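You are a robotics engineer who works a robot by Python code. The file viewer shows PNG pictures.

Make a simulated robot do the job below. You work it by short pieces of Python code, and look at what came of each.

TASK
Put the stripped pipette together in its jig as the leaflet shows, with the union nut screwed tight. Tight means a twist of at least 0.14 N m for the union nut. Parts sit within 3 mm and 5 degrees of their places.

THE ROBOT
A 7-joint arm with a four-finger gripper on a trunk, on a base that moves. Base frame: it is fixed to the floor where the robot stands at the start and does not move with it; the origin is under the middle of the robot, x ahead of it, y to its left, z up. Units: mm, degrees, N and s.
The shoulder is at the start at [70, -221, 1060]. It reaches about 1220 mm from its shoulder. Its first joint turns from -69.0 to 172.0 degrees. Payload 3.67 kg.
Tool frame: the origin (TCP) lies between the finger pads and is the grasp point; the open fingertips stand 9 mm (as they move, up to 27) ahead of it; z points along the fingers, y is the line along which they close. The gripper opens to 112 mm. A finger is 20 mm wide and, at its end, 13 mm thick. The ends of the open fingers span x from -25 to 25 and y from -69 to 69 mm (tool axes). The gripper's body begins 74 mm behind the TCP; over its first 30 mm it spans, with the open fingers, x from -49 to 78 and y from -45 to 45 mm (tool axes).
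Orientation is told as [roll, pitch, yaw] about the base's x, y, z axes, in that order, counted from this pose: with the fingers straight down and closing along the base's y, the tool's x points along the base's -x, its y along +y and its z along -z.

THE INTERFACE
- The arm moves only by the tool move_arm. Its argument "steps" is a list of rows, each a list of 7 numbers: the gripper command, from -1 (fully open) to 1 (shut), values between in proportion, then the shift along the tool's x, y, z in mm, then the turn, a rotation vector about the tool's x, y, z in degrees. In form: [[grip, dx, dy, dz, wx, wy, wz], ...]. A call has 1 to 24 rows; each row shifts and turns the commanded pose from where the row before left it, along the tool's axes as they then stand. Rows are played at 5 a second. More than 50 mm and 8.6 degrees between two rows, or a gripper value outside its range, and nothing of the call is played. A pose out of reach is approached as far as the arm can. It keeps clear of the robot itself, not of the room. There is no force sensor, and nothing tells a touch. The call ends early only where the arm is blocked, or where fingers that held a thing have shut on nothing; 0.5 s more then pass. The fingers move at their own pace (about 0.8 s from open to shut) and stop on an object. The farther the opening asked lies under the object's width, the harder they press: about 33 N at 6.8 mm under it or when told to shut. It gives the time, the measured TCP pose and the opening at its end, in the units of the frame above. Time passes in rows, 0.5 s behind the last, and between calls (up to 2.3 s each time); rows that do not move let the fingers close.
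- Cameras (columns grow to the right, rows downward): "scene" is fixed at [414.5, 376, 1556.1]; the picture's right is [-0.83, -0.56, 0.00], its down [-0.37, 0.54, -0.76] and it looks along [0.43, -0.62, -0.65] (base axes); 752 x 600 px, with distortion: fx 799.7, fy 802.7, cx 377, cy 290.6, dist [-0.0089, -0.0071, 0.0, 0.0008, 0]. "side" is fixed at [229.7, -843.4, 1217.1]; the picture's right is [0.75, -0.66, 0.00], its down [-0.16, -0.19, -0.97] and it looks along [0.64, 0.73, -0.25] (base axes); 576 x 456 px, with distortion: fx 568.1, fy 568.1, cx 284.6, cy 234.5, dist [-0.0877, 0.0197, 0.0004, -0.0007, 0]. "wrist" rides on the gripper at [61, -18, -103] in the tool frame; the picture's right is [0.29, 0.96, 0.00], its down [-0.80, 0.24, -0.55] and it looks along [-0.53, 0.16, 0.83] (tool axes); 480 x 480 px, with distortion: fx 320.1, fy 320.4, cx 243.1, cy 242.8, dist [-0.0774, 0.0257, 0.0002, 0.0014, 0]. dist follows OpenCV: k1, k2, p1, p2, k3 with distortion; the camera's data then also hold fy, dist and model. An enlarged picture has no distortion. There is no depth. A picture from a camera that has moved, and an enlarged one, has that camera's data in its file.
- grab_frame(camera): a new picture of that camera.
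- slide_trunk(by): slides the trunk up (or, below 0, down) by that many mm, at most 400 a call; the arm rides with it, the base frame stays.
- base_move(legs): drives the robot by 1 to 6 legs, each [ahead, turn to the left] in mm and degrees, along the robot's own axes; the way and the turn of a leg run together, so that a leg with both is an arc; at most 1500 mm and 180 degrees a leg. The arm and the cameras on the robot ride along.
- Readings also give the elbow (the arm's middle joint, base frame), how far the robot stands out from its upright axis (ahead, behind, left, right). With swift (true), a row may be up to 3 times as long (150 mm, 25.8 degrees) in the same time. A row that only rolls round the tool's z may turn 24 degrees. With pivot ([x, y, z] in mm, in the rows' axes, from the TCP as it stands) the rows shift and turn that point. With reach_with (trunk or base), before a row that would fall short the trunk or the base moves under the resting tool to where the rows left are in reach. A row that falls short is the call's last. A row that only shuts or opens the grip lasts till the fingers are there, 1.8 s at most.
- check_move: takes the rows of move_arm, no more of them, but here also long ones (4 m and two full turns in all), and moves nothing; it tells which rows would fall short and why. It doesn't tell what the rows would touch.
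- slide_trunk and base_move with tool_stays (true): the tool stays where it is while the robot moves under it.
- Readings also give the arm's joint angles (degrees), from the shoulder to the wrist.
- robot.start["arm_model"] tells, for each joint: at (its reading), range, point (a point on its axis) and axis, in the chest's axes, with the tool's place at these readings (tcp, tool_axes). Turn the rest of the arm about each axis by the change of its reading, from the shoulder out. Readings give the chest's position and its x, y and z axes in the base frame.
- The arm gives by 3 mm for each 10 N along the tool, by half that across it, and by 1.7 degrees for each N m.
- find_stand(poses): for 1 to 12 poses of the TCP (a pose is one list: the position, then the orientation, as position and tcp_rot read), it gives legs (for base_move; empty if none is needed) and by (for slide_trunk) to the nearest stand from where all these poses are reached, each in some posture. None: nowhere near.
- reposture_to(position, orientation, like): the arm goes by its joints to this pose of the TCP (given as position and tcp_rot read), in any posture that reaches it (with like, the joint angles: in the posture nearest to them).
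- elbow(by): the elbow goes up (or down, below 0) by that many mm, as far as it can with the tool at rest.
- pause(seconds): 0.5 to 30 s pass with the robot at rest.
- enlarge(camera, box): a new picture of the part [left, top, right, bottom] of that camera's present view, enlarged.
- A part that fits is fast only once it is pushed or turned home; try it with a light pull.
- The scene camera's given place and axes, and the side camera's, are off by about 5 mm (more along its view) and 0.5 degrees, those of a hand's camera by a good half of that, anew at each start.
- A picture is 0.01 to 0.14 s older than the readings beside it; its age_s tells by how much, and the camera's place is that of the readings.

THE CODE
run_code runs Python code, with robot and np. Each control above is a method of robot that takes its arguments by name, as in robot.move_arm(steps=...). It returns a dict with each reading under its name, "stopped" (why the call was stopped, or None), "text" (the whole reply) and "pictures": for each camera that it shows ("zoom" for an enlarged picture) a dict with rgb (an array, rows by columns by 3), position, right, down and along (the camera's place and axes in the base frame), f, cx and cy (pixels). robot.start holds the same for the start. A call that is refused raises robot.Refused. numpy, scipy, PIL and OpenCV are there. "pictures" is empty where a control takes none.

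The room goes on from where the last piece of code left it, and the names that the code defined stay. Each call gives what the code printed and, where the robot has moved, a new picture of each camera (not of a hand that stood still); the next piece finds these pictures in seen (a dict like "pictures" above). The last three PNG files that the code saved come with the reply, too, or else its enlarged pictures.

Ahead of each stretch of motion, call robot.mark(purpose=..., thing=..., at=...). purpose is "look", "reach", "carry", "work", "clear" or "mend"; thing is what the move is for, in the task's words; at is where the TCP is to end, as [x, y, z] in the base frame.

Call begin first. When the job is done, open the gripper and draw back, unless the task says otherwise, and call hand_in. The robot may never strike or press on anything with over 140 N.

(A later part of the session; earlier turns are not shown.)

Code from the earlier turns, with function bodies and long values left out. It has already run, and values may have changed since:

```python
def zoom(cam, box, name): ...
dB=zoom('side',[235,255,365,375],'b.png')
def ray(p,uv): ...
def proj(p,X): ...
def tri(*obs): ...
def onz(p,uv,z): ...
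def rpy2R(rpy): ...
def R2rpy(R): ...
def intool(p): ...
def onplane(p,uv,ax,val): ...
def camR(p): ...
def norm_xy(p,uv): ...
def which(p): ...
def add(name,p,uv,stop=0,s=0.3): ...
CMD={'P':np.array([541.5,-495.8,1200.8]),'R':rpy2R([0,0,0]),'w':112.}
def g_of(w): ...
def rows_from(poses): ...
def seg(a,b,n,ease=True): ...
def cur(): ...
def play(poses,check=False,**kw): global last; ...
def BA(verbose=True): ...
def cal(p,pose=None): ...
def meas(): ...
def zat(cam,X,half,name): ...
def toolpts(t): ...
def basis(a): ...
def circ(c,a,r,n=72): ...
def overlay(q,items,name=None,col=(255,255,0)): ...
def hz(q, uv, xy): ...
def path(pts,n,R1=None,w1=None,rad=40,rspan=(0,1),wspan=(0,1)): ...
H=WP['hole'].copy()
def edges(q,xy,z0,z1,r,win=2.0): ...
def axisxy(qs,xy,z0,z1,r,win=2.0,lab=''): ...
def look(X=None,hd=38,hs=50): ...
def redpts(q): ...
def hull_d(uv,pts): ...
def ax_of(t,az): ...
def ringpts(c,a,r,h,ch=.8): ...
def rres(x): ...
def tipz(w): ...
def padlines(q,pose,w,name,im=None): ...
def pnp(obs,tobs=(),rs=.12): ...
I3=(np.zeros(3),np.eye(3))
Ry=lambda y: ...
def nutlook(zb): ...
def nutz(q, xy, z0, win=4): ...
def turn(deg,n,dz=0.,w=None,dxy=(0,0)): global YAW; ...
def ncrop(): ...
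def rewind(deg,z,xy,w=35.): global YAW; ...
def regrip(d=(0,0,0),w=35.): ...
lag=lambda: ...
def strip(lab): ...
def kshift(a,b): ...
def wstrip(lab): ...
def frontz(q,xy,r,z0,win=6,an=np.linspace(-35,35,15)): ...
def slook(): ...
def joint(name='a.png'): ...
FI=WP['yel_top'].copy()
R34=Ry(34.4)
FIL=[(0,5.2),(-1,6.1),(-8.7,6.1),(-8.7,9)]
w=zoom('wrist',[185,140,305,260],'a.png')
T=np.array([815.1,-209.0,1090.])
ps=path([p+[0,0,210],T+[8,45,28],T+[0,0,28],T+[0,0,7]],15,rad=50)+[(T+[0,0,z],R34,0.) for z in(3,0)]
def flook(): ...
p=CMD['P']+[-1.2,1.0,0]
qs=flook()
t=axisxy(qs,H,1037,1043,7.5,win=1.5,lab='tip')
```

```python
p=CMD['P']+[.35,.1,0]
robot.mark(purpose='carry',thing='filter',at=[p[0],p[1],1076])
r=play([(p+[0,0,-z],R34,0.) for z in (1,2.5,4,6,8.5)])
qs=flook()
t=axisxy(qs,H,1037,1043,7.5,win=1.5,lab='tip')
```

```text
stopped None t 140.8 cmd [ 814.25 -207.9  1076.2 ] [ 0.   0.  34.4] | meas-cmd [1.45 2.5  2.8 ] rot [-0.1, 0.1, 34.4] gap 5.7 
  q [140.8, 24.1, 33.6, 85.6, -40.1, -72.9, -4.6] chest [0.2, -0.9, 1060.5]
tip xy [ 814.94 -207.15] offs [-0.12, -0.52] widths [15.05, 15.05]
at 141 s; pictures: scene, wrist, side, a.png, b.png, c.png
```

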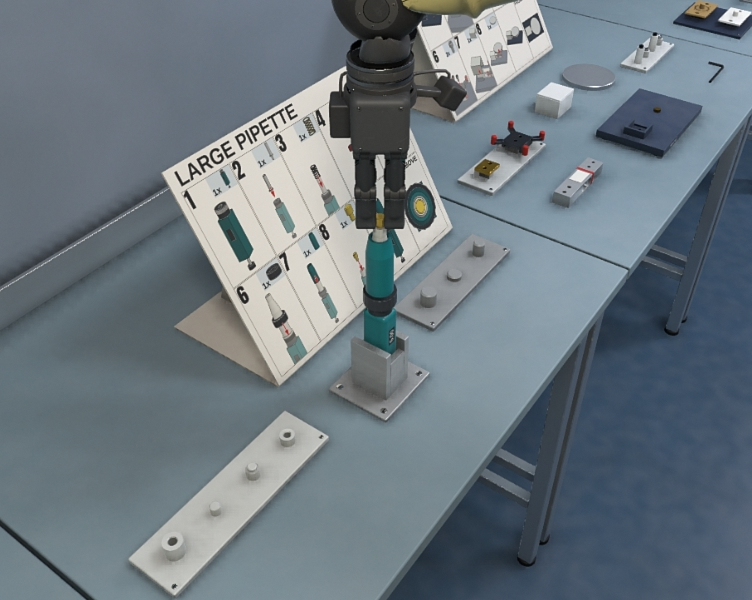

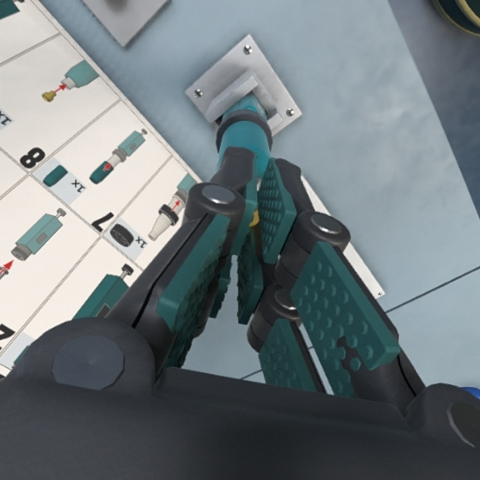

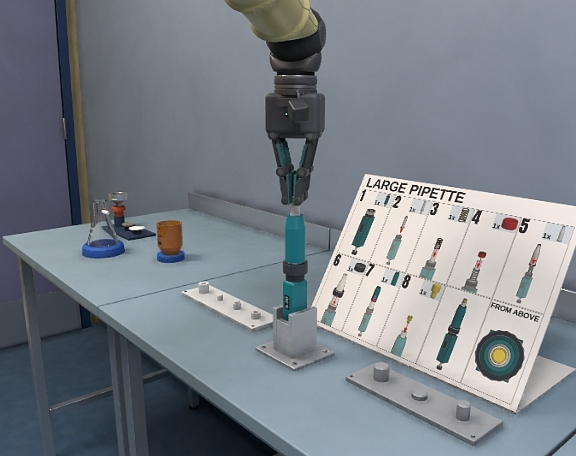

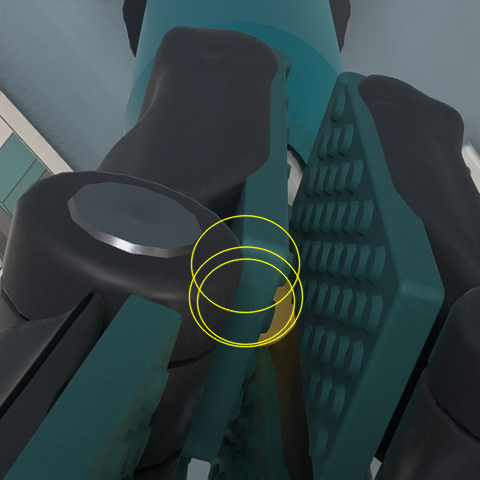

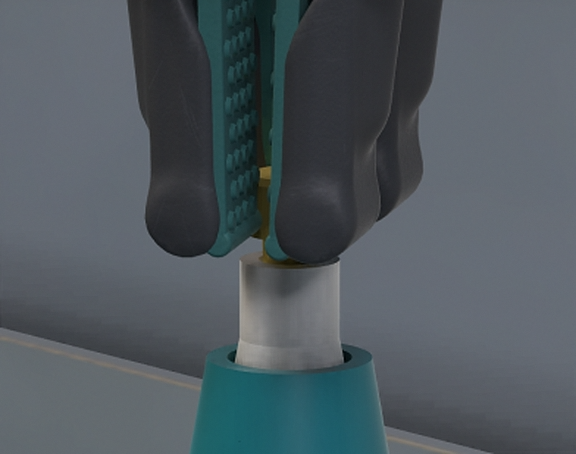

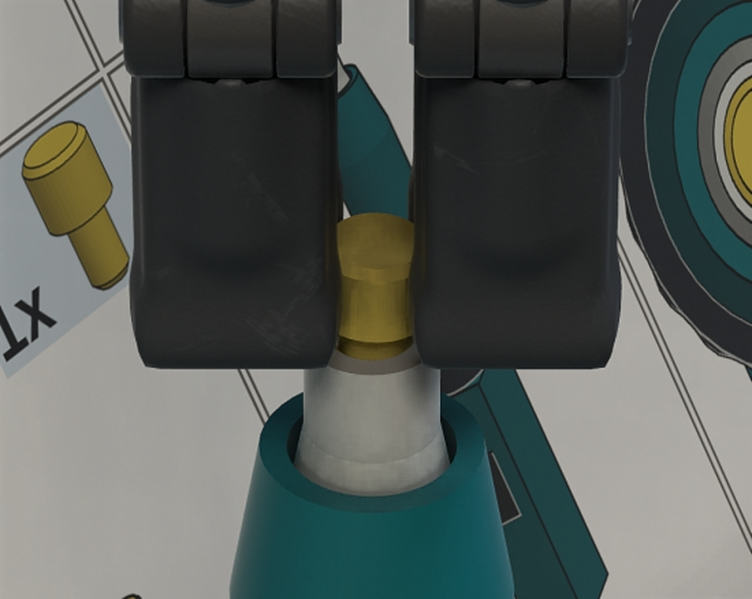

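```python
p=CMD['P']+[.1,-.3,0]
robot.mark(purpose='work',thing='filter',at=[p[0],p[1],1067])
r=play([(p+[0,0,-z],R34,0.) for z in (2,4,6,7.7,9.2)])
qs=flook()
t=axisxy(qs,H,1037,1042,7.5,win=1.5,lab='tip')
```

```text
stopped None t 142.0 cmd [ 814.35 -208.2  1067.  ] [ 0.   0.  34.4] | meas-cmd [1.65 1.7  7.9 ] rot [-0.1, 0.0, 34.4] gap 5.7 
  q [140.7, 24.1, 33.4, 85.8, -40.2, -72.4, -4.6] chest [-0.3, -0.8, 1059.7]
tip xy [ 814.53 -207.52] offs [-0.17, 0.03] widths [15.05, 15.15]
at 142 s; pictures: scene, wrist, side, a.png, b.png, c.png
```

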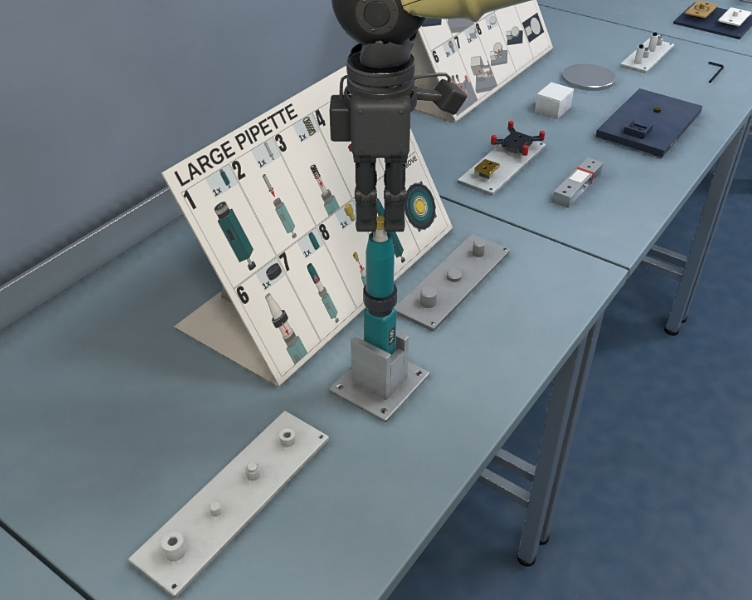

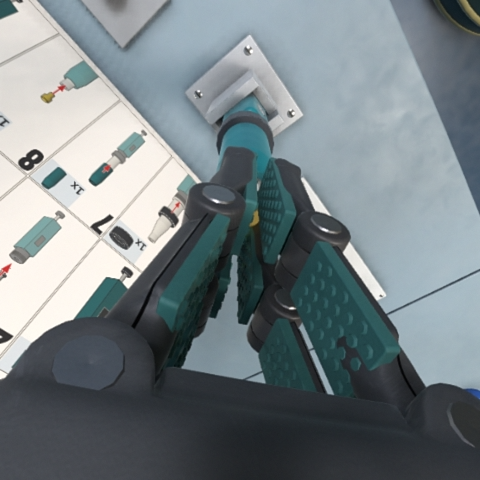

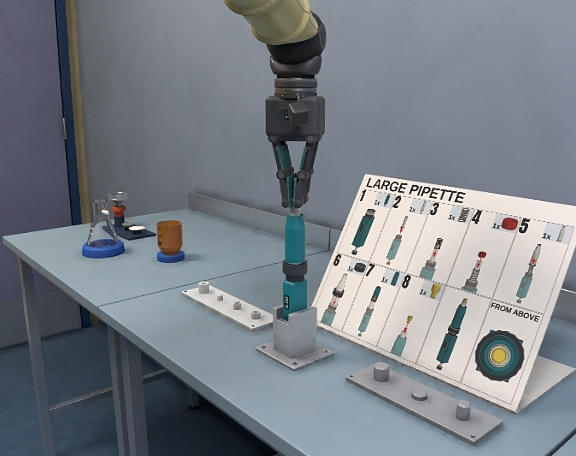

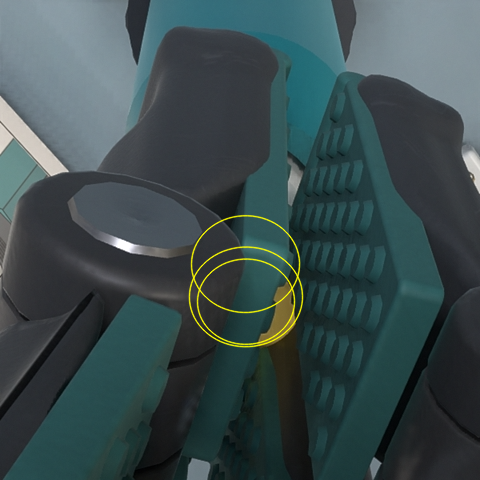

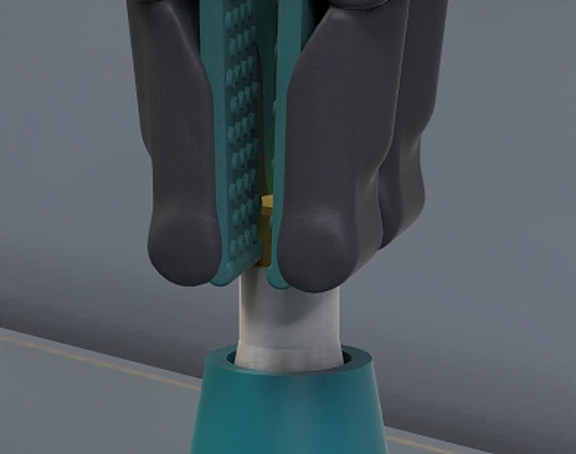

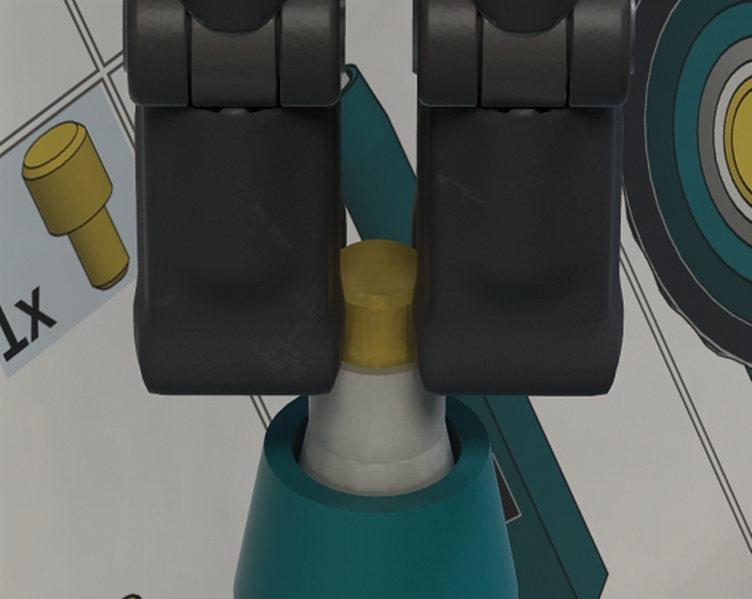

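```python
p=CMD['P'].copy()
robot.mark(purpose='work',thing='filter',at=[p[0],p[1],1075.5])
r=play([(np.array([p[0],p[1],z]),R34,0.) for z in (1071,1073.5,1075.5)])
qs=flook();joint();
```

```text
stopped None t 142.8 cmd [ 814.35 -208.2  1075.5 ] [ 0.   0.  34.4] | meas-cmd [2.55 2.3  0.4 ] rot [-0.1, 0.1, 34.4] gap 5.7 
  q [140.8, 24.0, 33.4, 85.6, -39.9, -72.7, -4.7] chest [-0.0, -1.2, 1059.5]
at 143 s; pictures: scene, wrist, side, b.png, c.png, a.png
```

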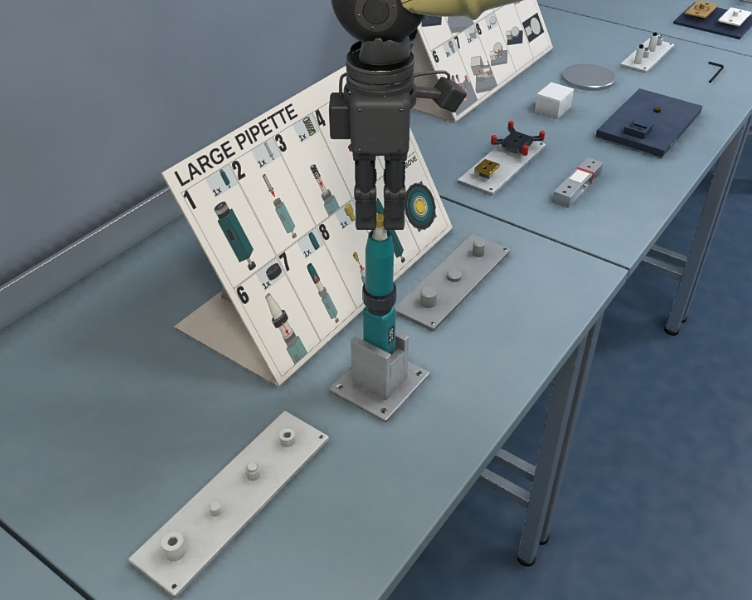

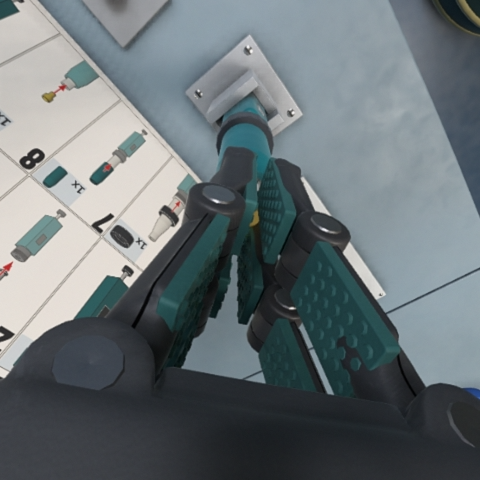

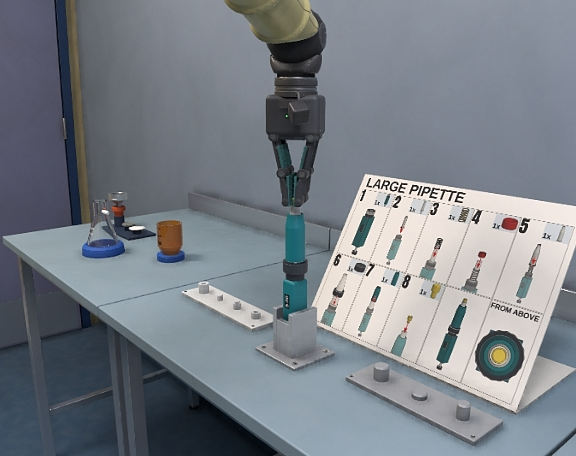

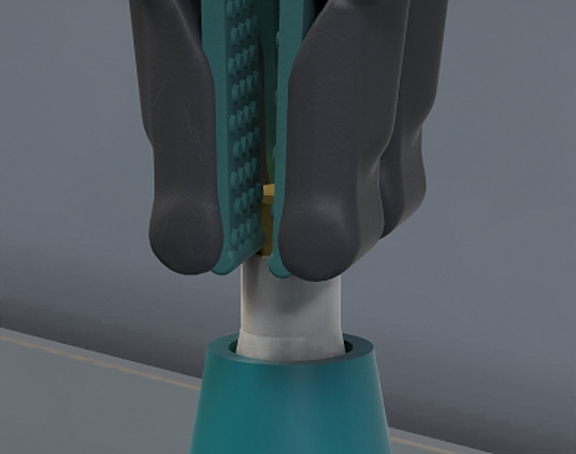

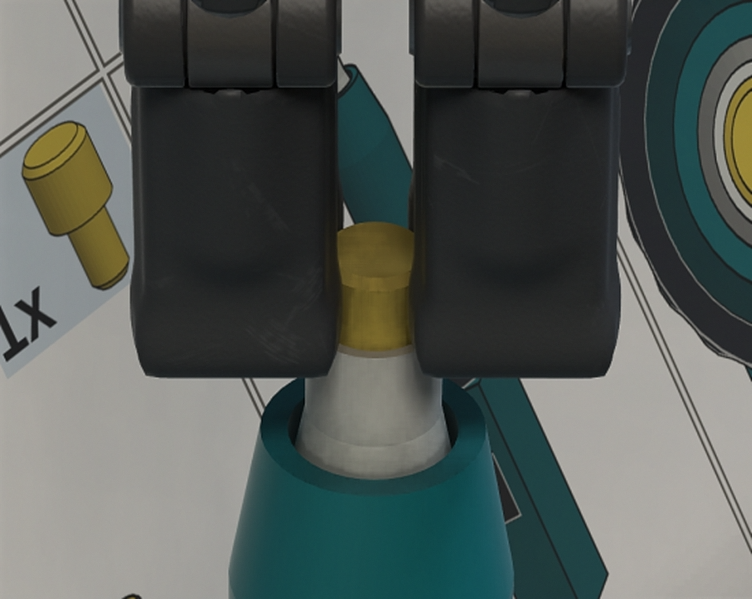

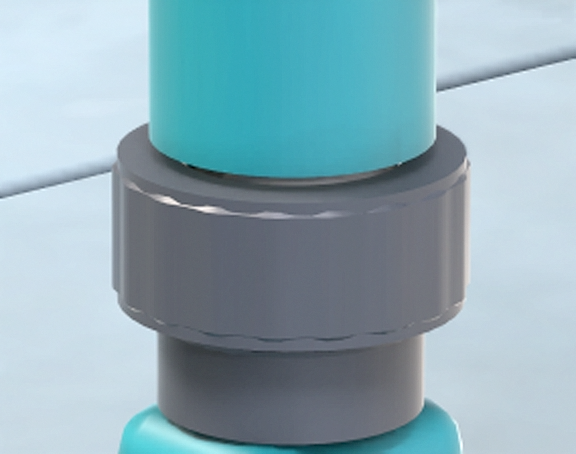

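```python
p=CMD['P'].copy();p[2]=0
robot.mark(purpose='work',thing='filter',at=[p[0],p[1],1071.5])
r=play([(p+[0,0,z],R34,0.) for z in (1073.3,1071.5)])
E=np.array([715,-235,1170.])
robot.mark(purpose='clear',thing='filter',at=list(E))
ps=[(p+[0,0,1071.5],R34,30.),(p+[0,0,1078],R34,40.)]
save=dict(CMD);CMD.update(P=ps[-1][0],w=40.)
ps+=path([p+[0,0,1140],E],7,w1=112.,rad=40);CMD.update(save)
r=play(ps)
d=cal(zoom('side',[220,190,370,375],'a.png'))
qs=look(H+[0,0,50],50,65)
axisxy(qs,H,929,933,15,lab='neck');axisxy(qs,H,972,980,15.7,lab='sleeve low');axisxy(qs,H,998,1006,15.7,lab='sleeve');t=axisxy(qs,H,1038,1043,7.5,win=1.5,lab='tip');axisxy(qs,t,1050,1054,6.2,win=.8,lab='filter')
print('neck foot',frontz(qs[0],H,15,927,2),'at start',frontz(cal(dB),H,15,927,2))
```

```text
stopped None t 143.4 cmd [ 814.35 -208.2  1071.5 ] [ 0.   0.  34.4] | meas-cmd [2.75 1.2  2.7 ] rot [0.0, 0.1, 34.4] gap 5.7 
  q [140.7, 24.1, 33.3, 85.7, -40.0, -72.5, -4.8] chest [-0.2, -1.2, 1059.7]
stopped None t 146.1 cmd [ 715. -235. 1170.] [ 0.   0.  34.4] | meas-cmd [3.3 1.9 1.4] rot [-0.3, -0.2, 34.3] gap 111.7 
  q [153.9, 29.9, 32.9, 95.5, -39.1, -78.2, -2.4] chest [1.6, -0.3, 1062.0]
neck xy [ 814.56 -207.3 ] offs [-0.3, -0.12] widths [29.4, 33.75]
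sleeve low xy [ 815.   -207.01] offs [-0.17, -0.65] widths [31.35, 31.8]
sleeve xy [ 815.2  -207.04] offs [0.0, -0.8] widths [31.4, 32.0]
tip xy [ 815.41 -207.26] offs [0.3, -0.85] widths [15.0, 15.1]
filter xy [ 815.42 -207.32] offs [0.05, 0.02] widths [12.4, 12.45]
neck foot 927.7 at start 927.45
at 146 s; pictures: scene, wrist, side, a.png, b.png, c.png
```

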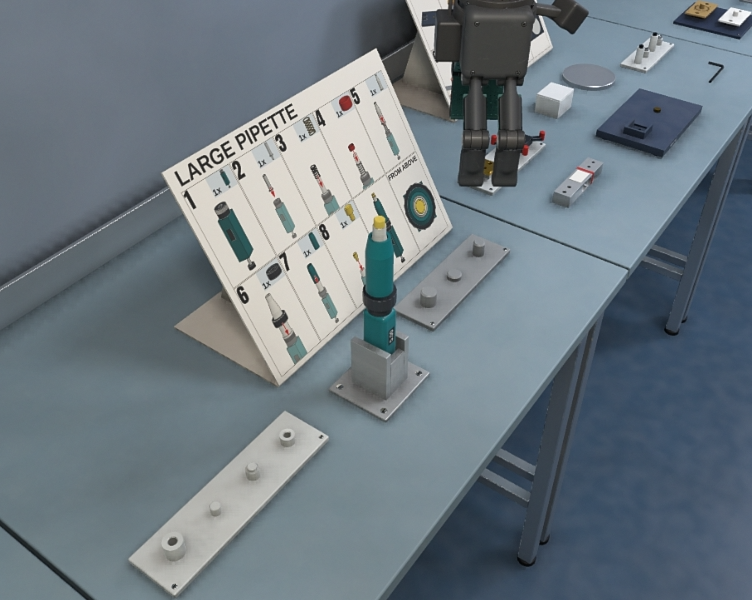

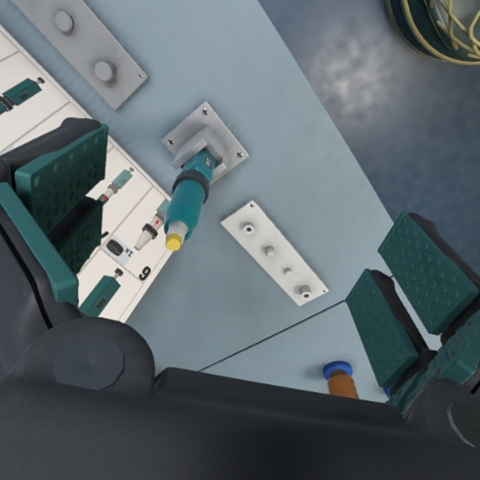

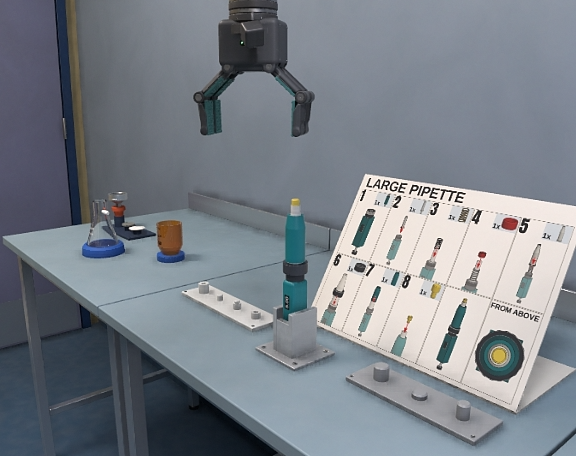

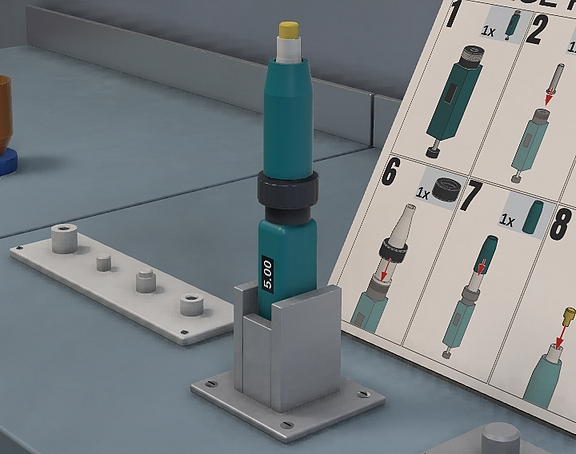

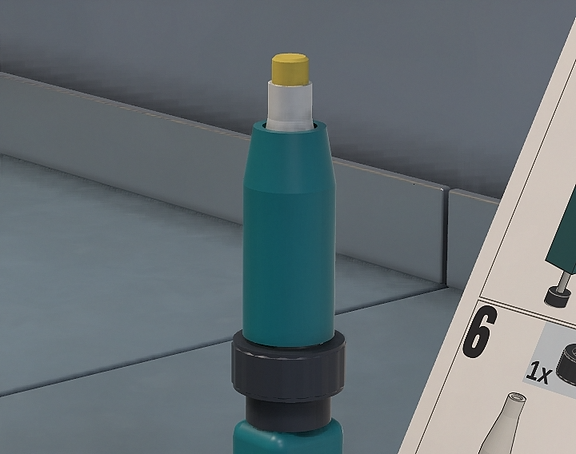

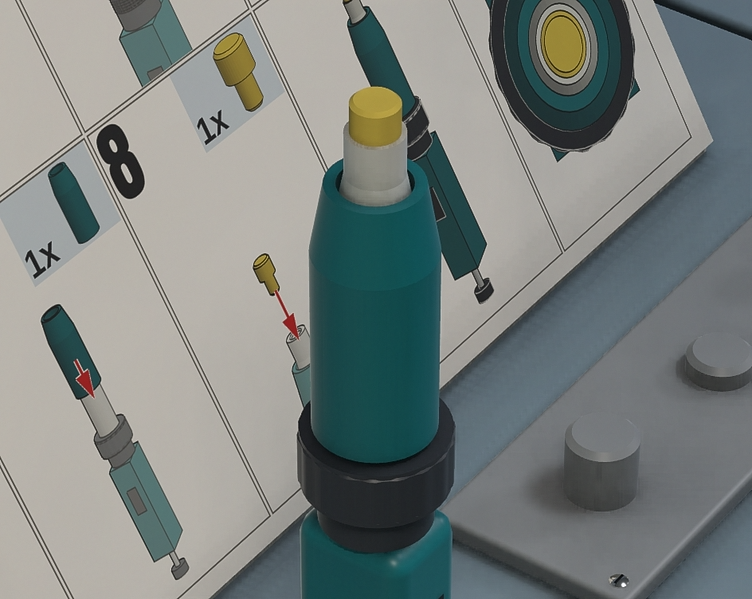

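Request:
hand_in()

```text
Handed in.
```

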